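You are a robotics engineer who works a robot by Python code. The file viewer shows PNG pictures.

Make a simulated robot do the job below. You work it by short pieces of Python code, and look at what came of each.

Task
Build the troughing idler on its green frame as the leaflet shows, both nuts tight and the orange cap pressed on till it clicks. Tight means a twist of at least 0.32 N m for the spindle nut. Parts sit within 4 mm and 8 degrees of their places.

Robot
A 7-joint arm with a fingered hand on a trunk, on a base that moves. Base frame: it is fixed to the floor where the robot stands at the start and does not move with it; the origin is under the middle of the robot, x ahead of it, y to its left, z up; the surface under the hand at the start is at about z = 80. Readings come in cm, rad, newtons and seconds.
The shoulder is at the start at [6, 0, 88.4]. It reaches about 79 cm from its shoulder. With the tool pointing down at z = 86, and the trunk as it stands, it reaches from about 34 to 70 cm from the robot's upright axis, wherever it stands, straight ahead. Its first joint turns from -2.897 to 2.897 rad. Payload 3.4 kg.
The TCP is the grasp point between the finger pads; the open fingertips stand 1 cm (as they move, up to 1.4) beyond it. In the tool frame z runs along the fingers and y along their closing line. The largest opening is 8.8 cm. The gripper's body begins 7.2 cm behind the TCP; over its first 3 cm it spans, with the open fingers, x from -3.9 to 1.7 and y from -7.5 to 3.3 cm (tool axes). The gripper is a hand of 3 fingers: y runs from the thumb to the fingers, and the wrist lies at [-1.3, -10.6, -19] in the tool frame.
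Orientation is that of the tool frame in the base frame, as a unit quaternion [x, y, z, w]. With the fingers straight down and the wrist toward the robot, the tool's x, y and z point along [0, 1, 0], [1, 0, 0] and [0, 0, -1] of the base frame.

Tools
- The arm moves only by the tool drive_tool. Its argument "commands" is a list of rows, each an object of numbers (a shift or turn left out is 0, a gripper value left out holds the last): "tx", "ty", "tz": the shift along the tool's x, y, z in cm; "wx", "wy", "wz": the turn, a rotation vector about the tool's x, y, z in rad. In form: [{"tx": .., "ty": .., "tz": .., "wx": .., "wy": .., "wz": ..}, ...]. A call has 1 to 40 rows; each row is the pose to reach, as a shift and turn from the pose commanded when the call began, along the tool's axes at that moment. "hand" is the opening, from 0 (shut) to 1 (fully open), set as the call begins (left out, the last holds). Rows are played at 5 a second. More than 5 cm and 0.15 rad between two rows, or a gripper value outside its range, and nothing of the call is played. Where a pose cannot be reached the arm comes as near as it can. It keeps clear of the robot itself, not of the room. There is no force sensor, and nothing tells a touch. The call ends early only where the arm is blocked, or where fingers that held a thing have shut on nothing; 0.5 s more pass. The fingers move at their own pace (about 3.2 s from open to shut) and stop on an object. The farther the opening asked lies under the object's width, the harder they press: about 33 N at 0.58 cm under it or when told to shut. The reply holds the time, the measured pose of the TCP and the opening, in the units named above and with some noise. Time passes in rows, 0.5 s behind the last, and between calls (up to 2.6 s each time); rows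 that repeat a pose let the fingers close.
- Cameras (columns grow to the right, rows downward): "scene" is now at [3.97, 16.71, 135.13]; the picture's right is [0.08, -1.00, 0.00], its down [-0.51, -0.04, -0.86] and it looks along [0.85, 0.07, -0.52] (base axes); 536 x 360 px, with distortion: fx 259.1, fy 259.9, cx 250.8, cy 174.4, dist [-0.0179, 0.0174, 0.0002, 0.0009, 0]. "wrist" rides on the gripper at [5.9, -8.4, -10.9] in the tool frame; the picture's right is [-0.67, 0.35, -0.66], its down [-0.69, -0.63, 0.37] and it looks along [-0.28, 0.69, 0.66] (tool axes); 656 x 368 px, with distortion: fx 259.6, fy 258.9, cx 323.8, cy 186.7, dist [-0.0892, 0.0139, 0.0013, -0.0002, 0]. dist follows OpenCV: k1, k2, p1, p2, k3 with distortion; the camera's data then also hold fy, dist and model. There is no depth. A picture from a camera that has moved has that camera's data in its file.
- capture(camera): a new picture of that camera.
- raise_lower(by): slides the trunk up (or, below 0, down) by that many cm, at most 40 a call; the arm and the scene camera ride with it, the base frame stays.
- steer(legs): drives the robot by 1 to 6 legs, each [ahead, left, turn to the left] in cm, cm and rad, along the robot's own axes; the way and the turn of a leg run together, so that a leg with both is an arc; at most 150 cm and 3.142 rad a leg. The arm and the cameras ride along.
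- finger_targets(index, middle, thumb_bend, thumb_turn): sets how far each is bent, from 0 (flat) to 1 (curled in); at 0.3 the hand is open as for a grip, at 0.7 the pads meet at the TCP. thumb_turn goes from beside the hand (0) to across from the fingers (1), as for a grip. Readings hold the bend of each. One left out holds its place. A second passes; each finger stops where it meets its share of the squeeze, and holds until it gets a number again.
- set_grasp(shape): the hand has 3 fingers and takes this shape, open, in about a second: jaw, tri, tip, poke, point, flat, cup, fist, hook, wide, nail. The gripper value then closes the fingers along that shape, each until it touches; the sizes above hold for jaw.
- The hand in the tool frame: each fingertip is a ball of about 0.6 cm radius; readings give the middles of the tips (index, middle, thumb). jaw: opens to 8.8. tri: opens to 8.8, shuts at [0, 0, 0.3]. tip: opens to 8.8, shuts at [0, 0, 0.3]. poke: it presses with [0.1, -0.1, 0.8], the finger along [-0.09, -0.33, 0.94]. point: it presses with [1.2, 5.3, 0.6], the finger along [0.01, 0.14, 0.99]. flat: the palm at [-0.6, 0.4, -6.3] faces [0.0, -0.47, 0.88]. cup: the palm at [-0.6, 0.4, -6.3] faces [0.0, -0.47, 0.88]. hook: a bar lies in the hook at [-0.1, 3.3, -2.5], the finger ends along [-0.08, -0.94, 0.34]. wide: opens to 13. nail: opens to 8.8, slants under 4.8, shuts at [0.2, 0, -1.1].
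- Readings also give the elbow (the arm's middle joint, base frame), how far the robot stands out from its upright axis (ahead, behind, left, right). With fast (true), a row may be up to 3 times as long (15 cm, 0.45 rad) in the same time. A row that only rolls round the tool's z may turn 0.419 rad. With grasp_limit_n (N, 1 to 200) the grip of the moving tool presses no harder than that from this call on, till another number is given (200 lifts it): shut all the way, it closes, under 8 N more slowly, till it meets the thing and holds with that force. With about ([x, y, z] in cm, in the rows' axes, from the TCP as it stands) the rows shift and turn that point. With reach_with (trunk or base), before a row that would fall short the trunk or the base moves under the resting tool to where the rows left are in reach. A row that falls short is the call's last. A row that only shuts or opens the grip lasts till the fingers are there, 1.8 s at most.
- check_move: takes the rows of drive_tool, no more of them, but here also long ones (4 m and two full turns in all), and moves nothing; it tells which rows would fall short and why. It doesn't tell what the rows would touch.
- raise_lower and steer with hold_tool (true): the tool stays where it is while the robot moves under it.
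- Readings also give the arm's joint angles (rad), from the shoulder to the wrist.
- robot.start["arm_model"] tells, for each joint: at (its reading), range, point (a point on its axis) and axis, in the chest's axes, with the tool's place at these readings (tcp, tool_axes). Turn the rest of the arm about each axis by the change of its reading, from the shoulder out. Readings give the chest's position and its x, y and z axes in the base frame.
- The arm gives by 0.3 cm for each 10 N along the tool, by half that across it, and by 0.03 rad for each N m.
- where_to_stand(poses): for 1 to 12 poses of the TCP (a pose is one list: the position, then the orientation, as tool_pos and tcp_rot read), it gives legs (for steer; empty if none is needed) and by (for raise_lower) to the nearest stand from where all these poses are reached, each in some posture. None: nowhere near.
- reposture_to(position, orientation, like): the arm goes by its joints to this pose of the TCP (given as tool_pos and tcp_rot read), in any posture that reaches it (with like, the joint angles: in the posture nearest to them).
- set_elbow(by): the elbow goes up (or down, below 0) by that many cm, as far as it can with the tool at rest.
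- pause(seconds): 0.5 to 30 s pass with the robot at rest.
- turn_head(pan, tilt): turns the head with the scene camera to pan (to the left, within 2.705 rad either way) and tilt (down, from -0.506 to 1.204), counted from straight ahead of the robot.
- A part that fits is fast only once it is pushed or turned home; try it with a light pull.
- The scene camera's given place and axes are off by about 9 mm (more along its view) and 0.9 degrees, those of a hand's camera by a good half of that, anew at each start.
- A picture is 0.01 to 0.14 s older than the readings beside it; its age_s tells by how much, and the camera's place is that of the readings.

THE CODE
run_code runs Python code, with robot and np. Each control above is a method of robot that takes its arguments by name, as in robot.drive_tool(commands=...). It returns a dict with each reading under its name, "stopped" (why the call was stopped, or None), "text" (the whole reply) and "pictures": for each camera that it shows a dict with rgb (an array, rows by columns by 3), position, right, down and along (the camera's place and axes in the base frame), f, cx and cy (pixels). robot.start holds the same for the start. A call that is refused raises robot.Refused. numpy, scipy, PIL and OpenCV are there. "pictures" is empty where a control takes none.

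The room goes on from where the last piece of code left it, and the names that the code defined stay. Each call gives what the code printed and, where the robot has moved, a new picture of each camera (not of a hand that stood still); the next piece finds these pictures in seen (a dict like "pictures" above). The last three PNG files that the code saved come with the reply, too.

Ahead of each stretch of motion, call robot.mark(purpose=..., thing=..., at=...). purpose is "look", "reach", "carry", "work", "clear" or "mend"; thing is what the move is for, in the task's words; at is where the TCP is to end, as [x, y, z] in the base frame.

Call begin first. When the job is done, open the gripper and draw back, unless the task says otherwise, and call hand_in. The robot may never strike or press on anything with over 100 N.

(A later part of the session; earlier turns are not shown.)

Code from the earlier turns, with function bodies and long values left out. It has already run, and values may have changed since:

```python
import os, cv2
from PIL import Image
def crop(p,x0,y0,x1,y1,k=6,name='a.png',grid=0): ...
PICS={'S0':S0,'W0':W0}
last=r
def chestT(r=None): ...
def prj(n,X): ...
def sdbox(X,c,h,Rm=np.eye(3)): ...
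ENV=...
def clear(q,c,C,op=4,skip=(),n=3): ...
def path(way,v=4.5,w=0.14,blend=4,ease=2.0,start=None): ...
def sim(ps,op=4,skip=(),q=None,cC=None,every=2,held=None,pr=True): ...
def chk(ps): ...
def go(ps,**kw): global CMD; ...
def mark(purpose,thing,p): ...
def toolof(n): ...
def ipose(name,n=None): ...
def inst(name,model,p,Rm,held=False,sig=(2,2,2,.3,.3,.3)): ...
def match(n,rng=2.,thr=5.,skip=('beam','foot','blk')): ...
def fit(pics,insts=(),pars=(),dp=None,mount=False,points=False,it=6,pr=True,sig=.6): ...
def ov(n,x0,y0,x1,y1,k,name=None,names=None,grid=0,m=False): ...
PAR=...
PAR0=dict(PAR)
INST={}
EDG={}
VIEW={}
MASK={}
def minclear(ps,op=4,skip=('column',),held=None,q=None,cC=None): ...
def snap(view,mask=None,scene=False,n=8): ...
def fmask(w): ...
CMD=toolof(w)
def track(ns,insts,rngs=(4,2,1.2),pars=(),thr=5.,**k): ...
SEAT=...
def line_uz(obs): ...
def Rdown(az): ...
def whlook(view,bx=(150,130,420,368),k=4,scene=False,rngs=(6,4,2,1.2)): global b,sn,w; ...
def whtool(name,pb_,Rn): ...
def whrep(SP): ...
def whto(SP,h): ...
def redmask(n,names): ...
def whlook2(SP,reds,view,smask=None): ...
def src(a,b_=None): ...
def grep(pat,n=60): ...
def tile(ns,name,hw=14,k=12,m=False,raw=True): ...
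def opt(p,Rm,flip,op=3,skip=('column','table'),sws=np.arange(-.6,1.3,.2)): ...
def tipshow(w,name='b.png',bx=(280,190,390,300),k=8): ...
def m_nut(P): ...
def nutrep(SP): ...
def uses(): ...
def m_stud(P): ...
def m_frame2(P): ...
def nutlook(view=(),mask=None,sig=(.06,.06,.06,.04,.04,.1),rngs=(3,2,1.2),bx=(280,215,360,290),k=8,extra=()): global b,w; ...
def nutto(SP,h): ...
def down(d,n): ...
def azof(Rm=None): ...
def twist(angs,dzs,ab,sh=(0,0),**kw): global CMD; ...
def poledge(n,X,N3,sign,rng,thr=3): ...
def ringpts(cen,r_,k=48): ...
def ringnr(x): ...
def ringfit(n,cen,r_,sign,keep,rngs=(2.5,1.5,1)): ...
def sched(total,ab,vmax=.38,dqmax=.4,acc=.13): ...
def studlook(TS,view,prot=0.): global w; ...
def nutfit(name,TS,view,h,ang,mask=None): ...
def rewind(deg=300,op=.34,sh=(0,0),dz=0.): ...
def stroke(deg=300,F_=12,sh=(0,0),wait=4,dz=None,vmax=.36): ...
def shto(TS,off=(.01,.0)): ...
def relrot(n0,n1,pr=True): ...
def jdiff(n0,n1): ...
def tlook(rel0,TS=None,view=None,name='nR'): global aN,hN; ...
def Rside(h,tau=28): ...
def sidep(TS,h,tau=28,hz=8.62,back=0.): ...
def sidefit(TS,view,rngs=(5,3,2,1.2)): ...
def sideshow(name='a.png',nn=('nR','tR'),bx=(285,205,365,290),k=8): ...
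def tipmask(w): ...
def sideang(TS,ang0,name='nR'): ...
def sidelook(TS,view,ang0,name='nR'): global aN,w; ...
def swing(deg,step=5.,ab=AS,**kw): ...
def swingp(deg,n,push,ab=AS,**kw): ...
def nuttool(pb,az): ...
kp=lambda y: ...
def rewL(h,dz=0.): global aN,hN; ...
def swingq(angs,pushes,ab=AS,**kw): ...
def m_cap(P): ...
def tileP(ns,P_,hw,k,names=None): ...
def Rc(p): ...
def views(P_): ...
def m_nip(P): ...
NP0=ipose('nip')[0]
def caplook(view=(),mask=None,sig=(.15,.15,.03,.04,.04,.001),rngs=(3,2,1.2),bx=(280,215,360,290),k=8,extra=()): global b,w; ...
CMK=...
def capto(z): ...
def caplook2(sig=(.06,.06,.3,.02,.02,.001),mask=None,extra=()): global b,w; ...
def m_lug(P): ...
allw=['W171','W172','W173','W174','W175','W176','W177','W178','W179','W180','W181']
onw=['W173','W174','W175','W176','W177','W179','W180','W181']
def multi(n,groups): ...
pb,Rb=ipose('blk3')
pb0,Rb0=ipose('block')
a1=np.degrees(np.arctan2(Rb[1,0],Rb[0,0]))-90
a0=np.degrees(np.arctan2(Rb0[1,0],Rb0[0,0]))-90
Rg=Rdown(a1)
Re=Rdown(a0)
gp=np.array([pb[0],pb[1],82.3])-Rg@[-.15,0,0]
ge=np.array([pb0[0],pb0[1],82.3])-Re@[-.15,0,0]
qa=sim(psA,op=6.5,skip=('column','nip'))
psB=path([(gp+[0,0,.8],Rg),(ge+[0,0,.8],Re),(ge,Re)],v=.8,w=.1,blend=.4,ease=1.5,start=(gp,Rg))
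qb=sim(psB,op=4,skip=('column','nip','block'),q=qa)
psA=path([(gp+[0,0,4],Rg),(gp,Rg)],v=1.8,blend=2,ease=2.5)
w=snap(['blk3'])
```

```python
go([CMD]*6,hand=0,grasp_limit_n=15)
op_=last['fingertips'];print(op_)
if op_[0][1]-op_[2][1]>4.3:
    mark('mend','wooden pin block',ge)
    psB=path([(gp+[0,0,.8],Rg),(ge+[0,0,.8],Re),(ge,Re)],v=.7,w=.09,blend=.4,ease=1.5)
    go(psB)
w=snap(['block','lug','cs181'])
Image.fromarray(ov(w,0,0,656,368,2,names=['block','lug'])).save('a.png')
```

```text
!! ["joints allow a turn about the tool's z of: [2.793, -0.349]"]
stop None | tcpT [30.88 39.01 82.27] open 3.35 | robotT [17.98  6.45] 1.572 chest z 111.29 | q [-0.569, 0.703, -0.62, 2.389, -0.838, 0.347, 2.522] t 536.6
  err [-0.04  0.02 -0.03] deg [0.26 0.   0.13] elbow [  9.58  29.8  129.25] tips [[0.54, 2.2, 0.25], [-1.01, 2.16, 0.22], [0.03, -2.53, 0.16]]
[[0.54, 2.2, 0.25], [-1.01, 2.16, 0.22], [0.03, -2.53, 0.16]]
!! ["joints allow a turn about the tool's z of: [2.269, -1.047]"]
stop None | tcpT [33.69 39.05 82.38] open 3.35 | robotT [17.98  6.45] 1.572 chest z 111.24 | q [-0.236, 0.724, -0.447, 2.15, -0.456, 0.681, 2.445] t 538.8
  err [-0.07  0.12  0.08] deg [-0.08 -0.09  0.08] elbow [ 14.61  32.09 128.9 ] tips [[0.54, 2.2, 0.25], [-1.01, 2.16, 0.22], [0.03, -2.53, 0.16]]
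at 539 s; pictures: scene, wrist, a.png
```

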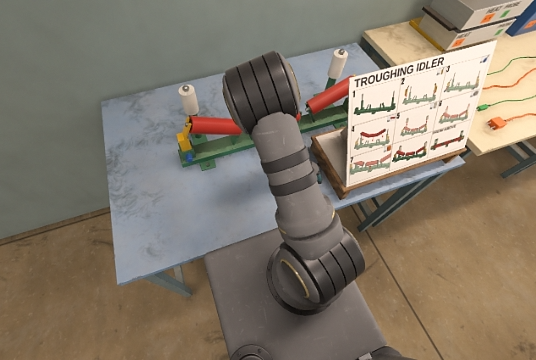

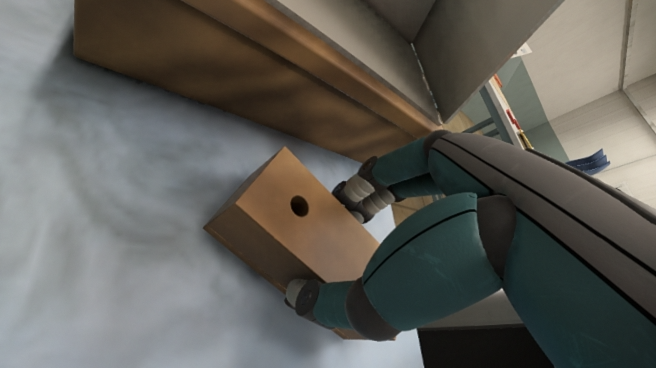

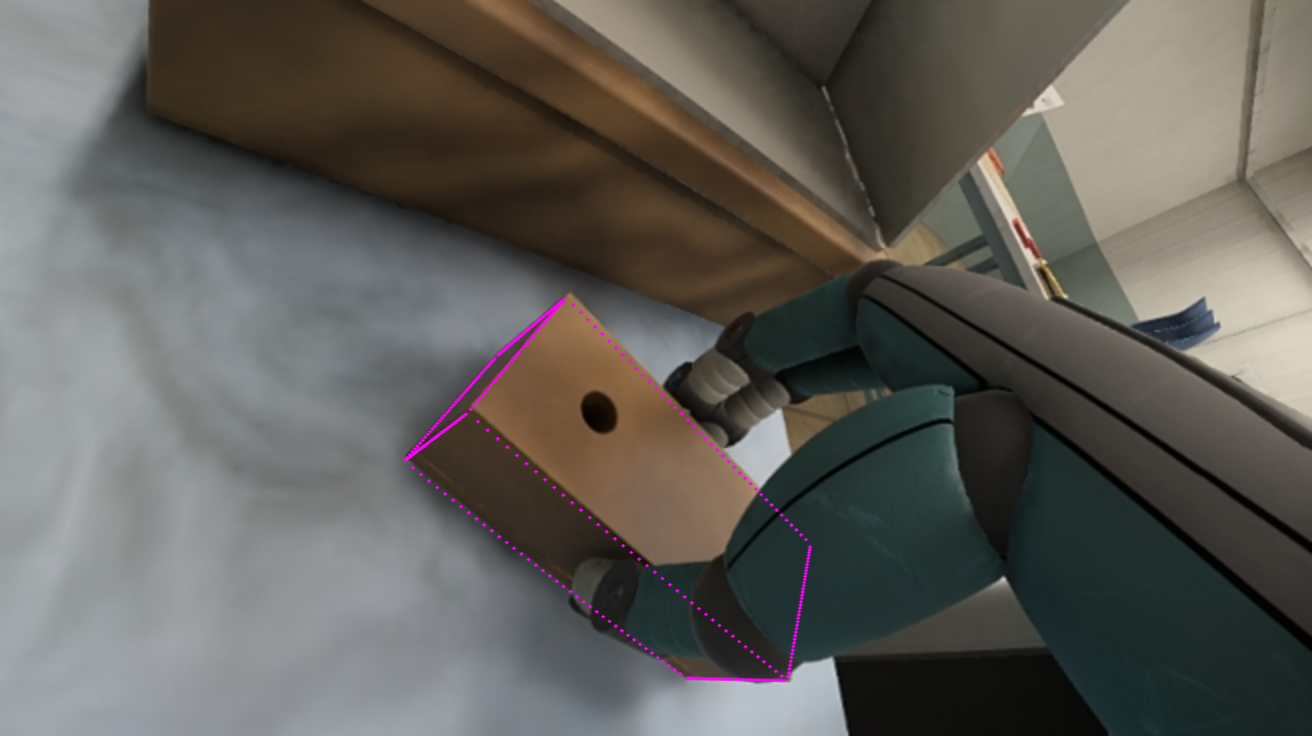

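```python
pe=np.array([24,38,97.]);Rend=Rdown(-10)
ps=path([(ge+[0,0,5],Re),(pe,Rend)],v=2.5,blend=3,ease=2.5)
ENV['block']=lambda X:sdbox(X,pb0+[0,0,1.78],np.array([5,2,1.78]),Rb0)
print(minclear(ps,8.8));sim(ps,8.8,('column',))
```

```text
{'arm': (1.3, 'riser', 'fing', 0), 'held': (99,), 'e': np.float64(0.0), 'dq': np.float64(0.1), 'q': array([-0.59,  0.  , -0.41,  2.43, -0.69,  1.09,  2.38])}
0 [33.76 38.94 83.3 ] [-0.24  0.69 -0.45  2.17 -0.46  0.7   2.44] e0.0 dq0.03 [(1.3, 'riser', 'fing'), (2.4, 'block', 'tip')] 
2 [32.95 38.86 87.66] [-0.3   0.51 -0.49  2.23 -0.5   0.8   2.4 ] e0.0 dq0.10 [(3.0, 'riser', 'tip'), (3.9, 'block', 'tip')] 
4 [29.66 38.54 91.38] [-0.43  0.31 -0.49  2.33 -0.6   0.88  2.41] e0.0 dq0.10 [(6.2, 'leaf', 'fing'), (6.9, 'block', 'tip')] 
6 [26.12 38.2  94.89] [-0.54  0.11 -0.45  2.41 -0.67  1.    2.4 ] e0.0 dq0.10 [(9.2, 'leaf', 'fing'), (10.4, 'block', 'tip')] 
8 [24. 38. 97.] [-0.59  0.   -0.41  2.43 -0.69  1.09  2.38] e0.0 dq0.04 [(11.2, 'leaf', 'fing'), (11.2, 'mast', 'sh')]
at 539 s; pictures: none, as the robot has not moved
```

```python
mark('clear','wooden pin block',pe)
go([CMD]*4,hand=6.0/8.9)
go(ps,hand=1)
w=snap(['block','lug','cs181','rCx','frame'],scene=True,n=16)
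sn='S'+w[1:]
Image.fromarray(crop(PICS[sn],150,30,390,210,6,None,20)).save('a.png')
Image.fromarray(ov(w,0,0,656,368,2,names=['block','lug','cs181','rCx','rR','pinR','wR'])).save('b.png')
```

```text
!! ["joints allow a turn about the tool's z of: [2.269, -1.047]"]
stop None | tcpT [33.7  39.03 82.4 ] open 5.95 | robotT [17.98  6.45] 1.572 chest z 111.24 | q [-0.237, 0.724, -0.447, 2.152, -0.456, 0.681, 2.445] t 540.8
  err [-0.06  0.1   0.1 ] deg [ 0.01 -0.16  0.08] elbow [ 14.61  32.09 128.9 ] tips [[0.52, 3.59, 0.26], [-0.97, 3.44, 0.27], [0.04, -3.66, 0.32]]
!! ["joints allow a turn about the tool's z of: [2.618, -0.175]"]
stop None | tcpT [24.23 38.02 97.04] open 8.2 | robotT [17.98  6.45] 1.572 chest z 111.24 | q [-0.586, 0.0, -0.419, 2.428, -0.698, 1.082, 2.372] t 543.8
  err [0.23 0.02 0.04] deg [ 0.2  -0.11  0.17] elbow [ 17.65  16.3  137.47] tips [[0.62, 4.83, 0.23], [-0.88, 4.96, 0.32], [0.09, -5.05, 0.12]]
at 544 s; pictures: scene, wrist, a.png, b.png
```

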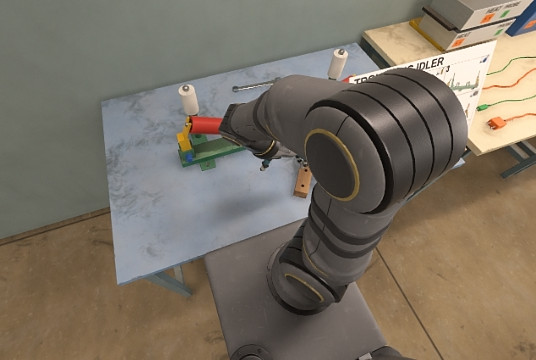

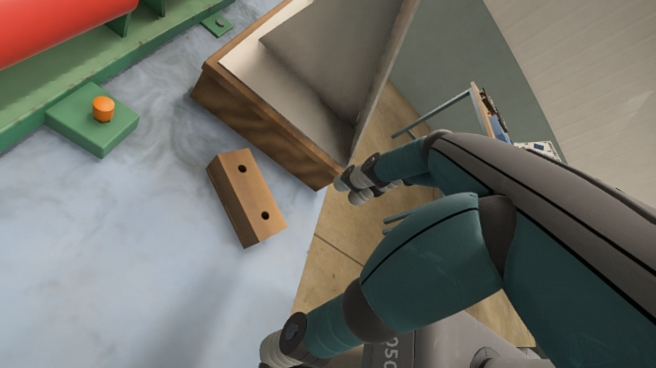

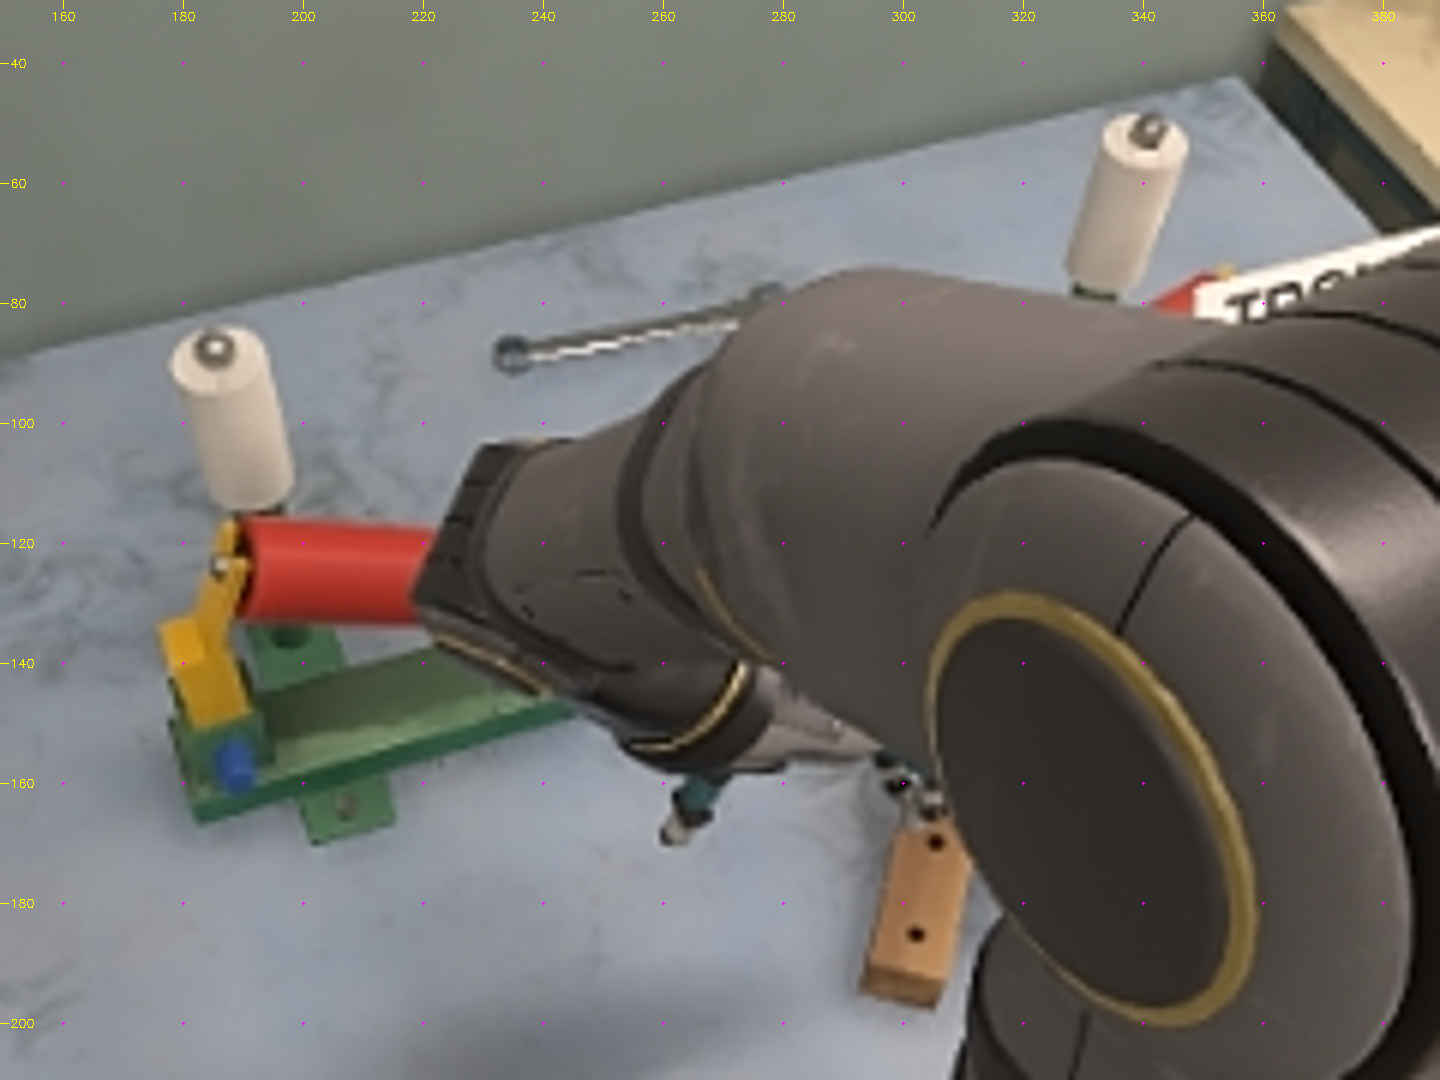

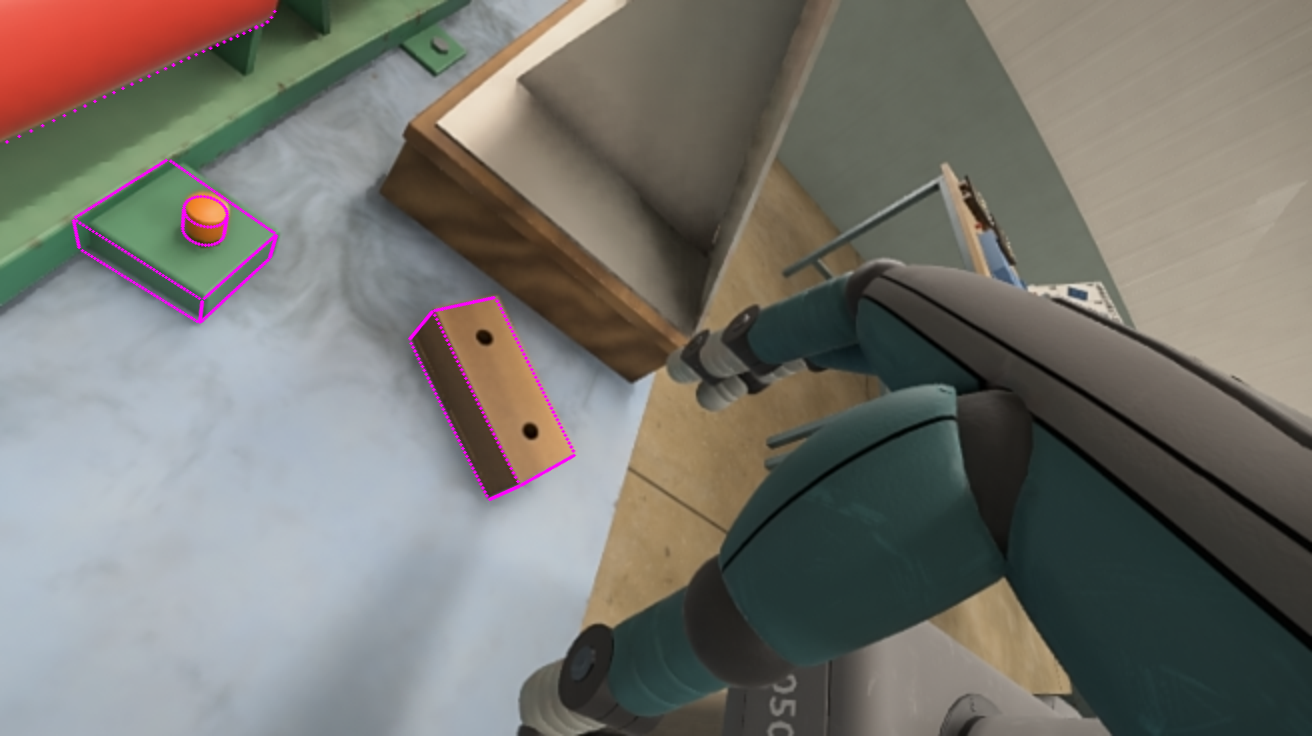

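```python
Ss=[n for n in PICS if n[0]=='S'];print(Ss[:6],Ss[-8:],[k for k in INST if 'crad' in k])
names=['yL','yR2','pinL','pinR','rL','rC','rR','wL','wR','nL','nR']
A=ov('W181',320,0,440,110,6,names=['pinR','rR','yR2']);Bm=ov('W170',230,0,410,165,4,names=['pinR','rR','wR'])
Image.fromarray(np.hstack([A,Bm])).save('a.png')
def ortho(n,z=80.8,u0=-10,u1=95,v0=25,v1=100,k=7):
    uu,vv=np.meshgrid(np.arange(u0,u1,1/k),np.arange(v1,v0,-1/k));px=prj(n,np.c_[uu.ravel(),vv.ravel(),np.full(uu.size,z)]).reshape(*uu.shape,2).astype(np.float32)
    return cv2.remap(np.asarray(PICS[n]['rgb']).astype(np.uint8),px[...,0],px[...,1],cv2.INTER_CUBIC)
sl=[n for n in Ss if n[1:].isdigit() and int(n[1:])<169][-1];print(sl)
Image.fromarray(np.hstack([ortho(Ss[3]),ortho(sl)])).save('b.png')
Image.fromarray(ov(sl,130,100,450,290,4,names=names)).save('c.png')
```

```text
['S0', 'S1', 'S2', 'S3', 'S4', 'S5'] ['S92', 'S95', 'S141', 'S143', 'S144', 'S162', 'S169', 'S184'] []
S162
at 544 s; pictures: a.png, b.png, c.png
```

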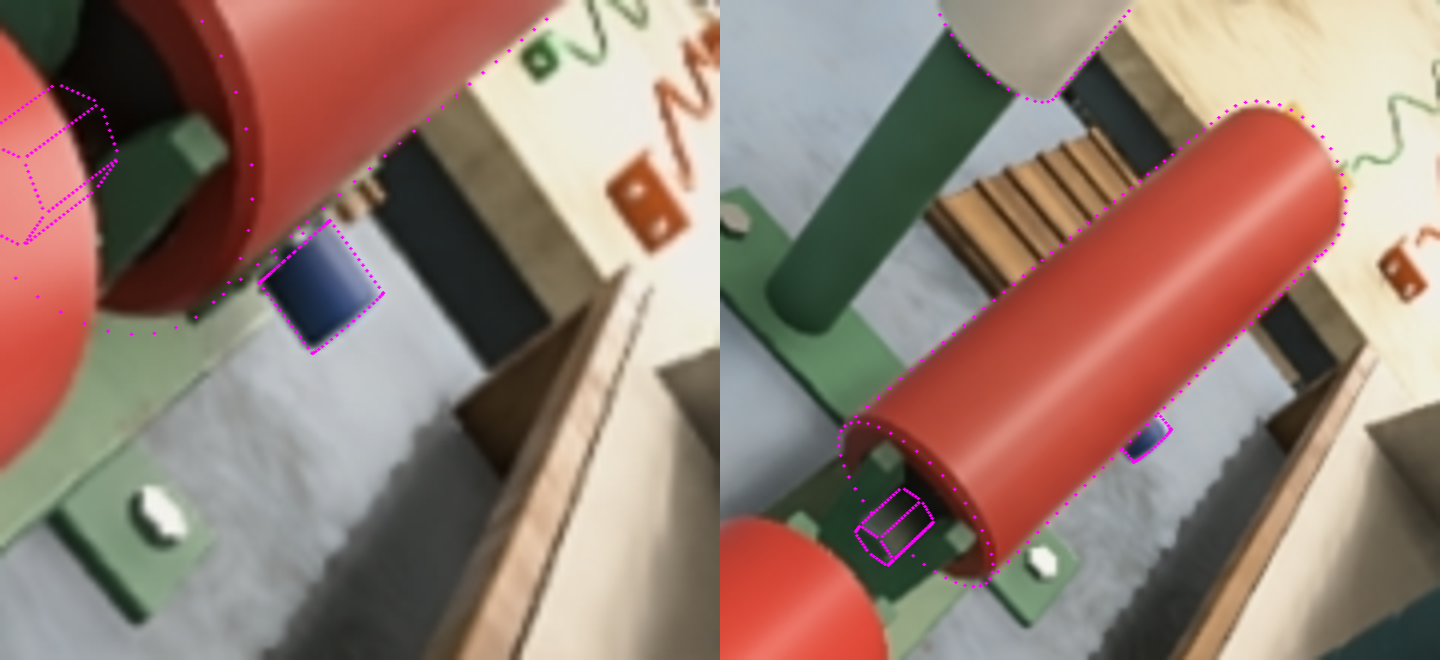

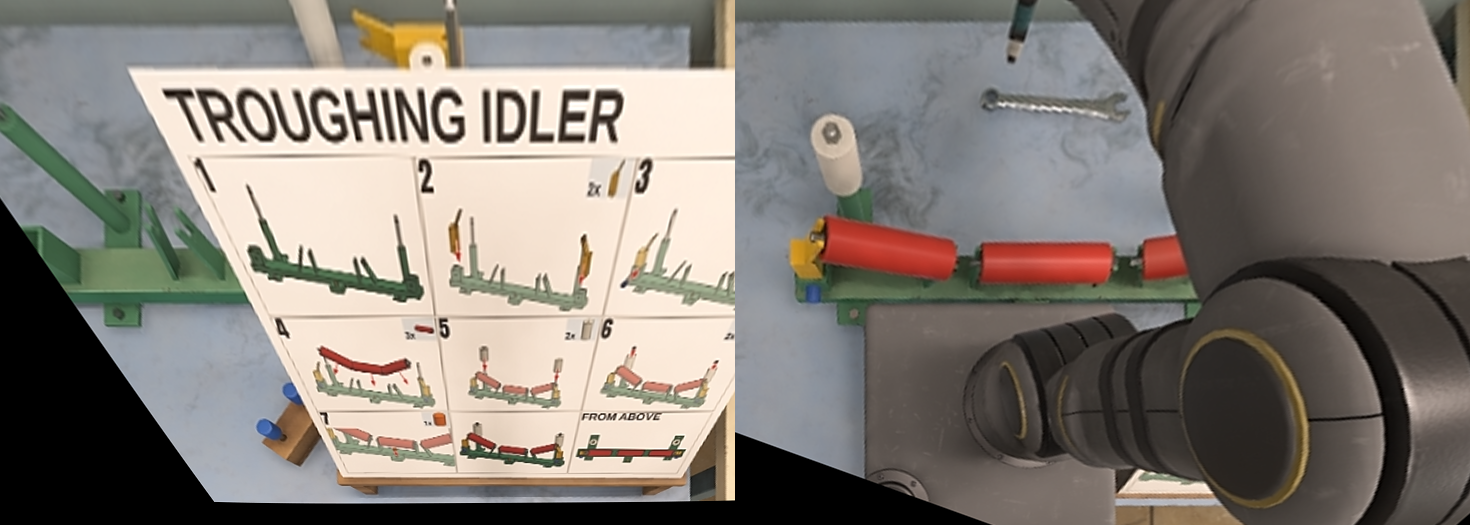

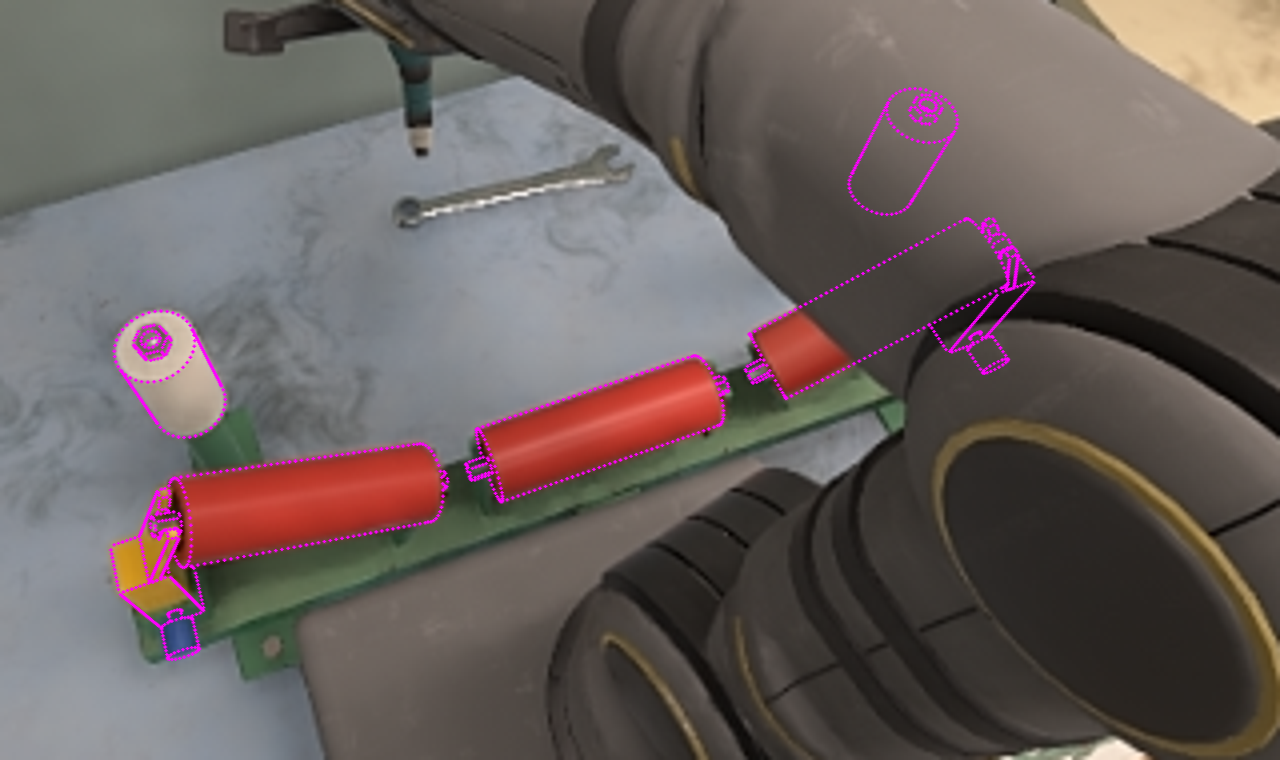

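```python
ns=['W170','W171','W178','W181']
inst('rRx','red',*ipose('rR'),sig=(.5,.5,.5,.02,.02,.02))
keep={k_:v for k_,v in EDG.items() if k_[0] in ns}
for rng in (5,3,2,1.2):
    for n in ns:
        V0=[k_[1] for k_ in keep if k_[0]==n]
        multi(n,[(['rRx'],redmask(n,['rCx']),rng,4)]);VIEW[n]=V0+['rRx']
    EDG.update(keep);fit(ns,['rRx'],pr=rng==1.2)
print('seat',SEAT['R'][0],'rR',ipose('rR')[0],'now',ipose('rRx')[0],ipose('rRx')[1][:,0],SEAT['R'][1][:,0])
print('C',SEAT['C'][0],ipose('rCx')[0],'L',SEAT['L'][0],ipose('rL')[0],PAR['rd_L'],PAR['rd_A'])
Image.fromarray(np.hstack([ov('W181',320,0,440,110,6,m=True),ov('W170',230,0,410,165,4,m=True)])).save('a.png')
```

```text
W170/rRx n137 0.31; W171/rRx n45 0.29; W178/rRx n51 0.28; W181/rRx n32 0.38; W170/rCx n132 0.73; W170/c_170 n27 0.31; W170/nip n40 0.44; W170/frame n220 0.28; W171/rCx n85 0.11; W171/lug n70 0.11; W171/blk3 n50 0.07; W171/nip n51 0.08; W178/rCx n79 0.09; W178/lug n66 0.15; W178/blk3 n53 0.08; W178/nip n52 0.15; W181/rCx n74 0.14; W181/lug n156 0.27; W181/blk3 n81 0.11; W181/cs181 n68 0.19; W181/nip n17 0.14;
rRx [51.77 59.8  92.67] rot [ 0.25  1.04 -0.4 ] sd [0.03 0.01 0.02 1.   0.15 0.47]
seat [51.75 59.75 92.76] rR [51.51 59.78 92.66] now [51.77 59.8  92.67] [ 0.91 -0.    0.42] [0.91 0.   0.42]
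C [31.98 59.74 88.46] [31.97 59.77 88.48] L [12.26 59.75 92.76] [12.48 59.75 92.63] 15.759827964752676 18.623764293757993
at 544 s; pictures: a.png
```

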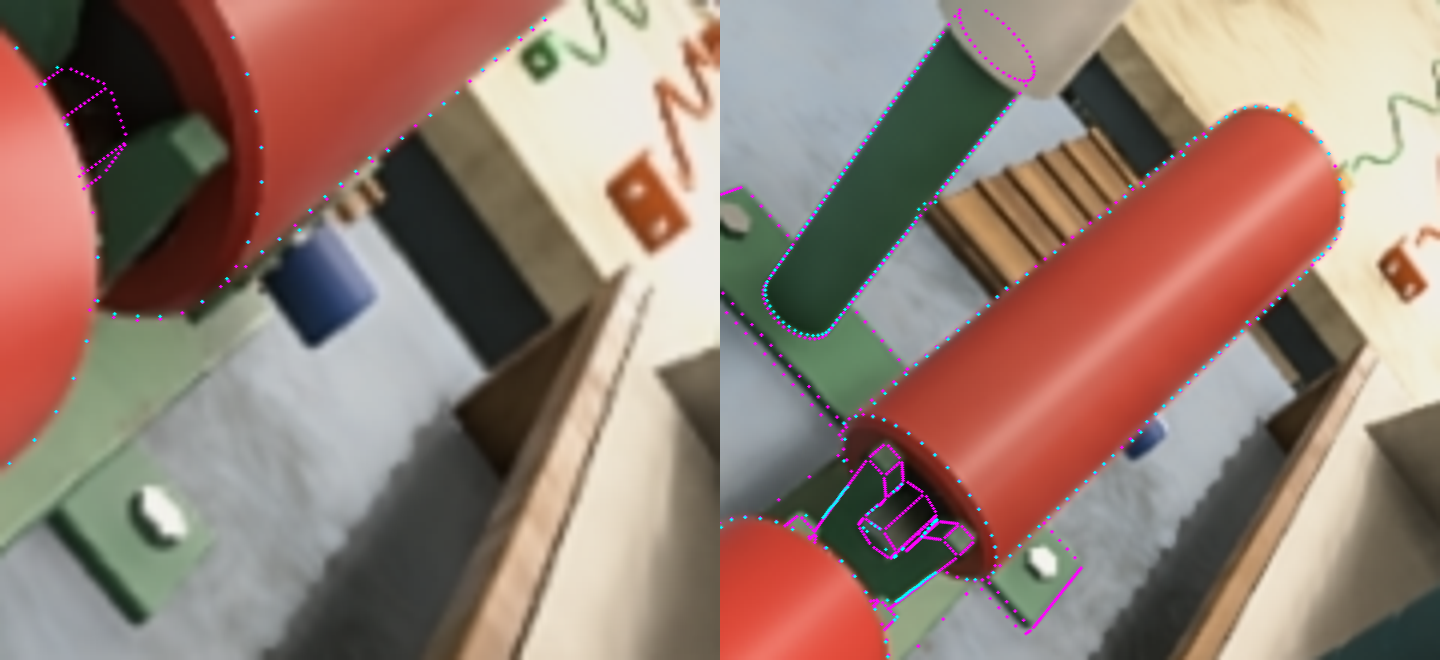

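Request:
hand_in()

```text
Handed in.
```

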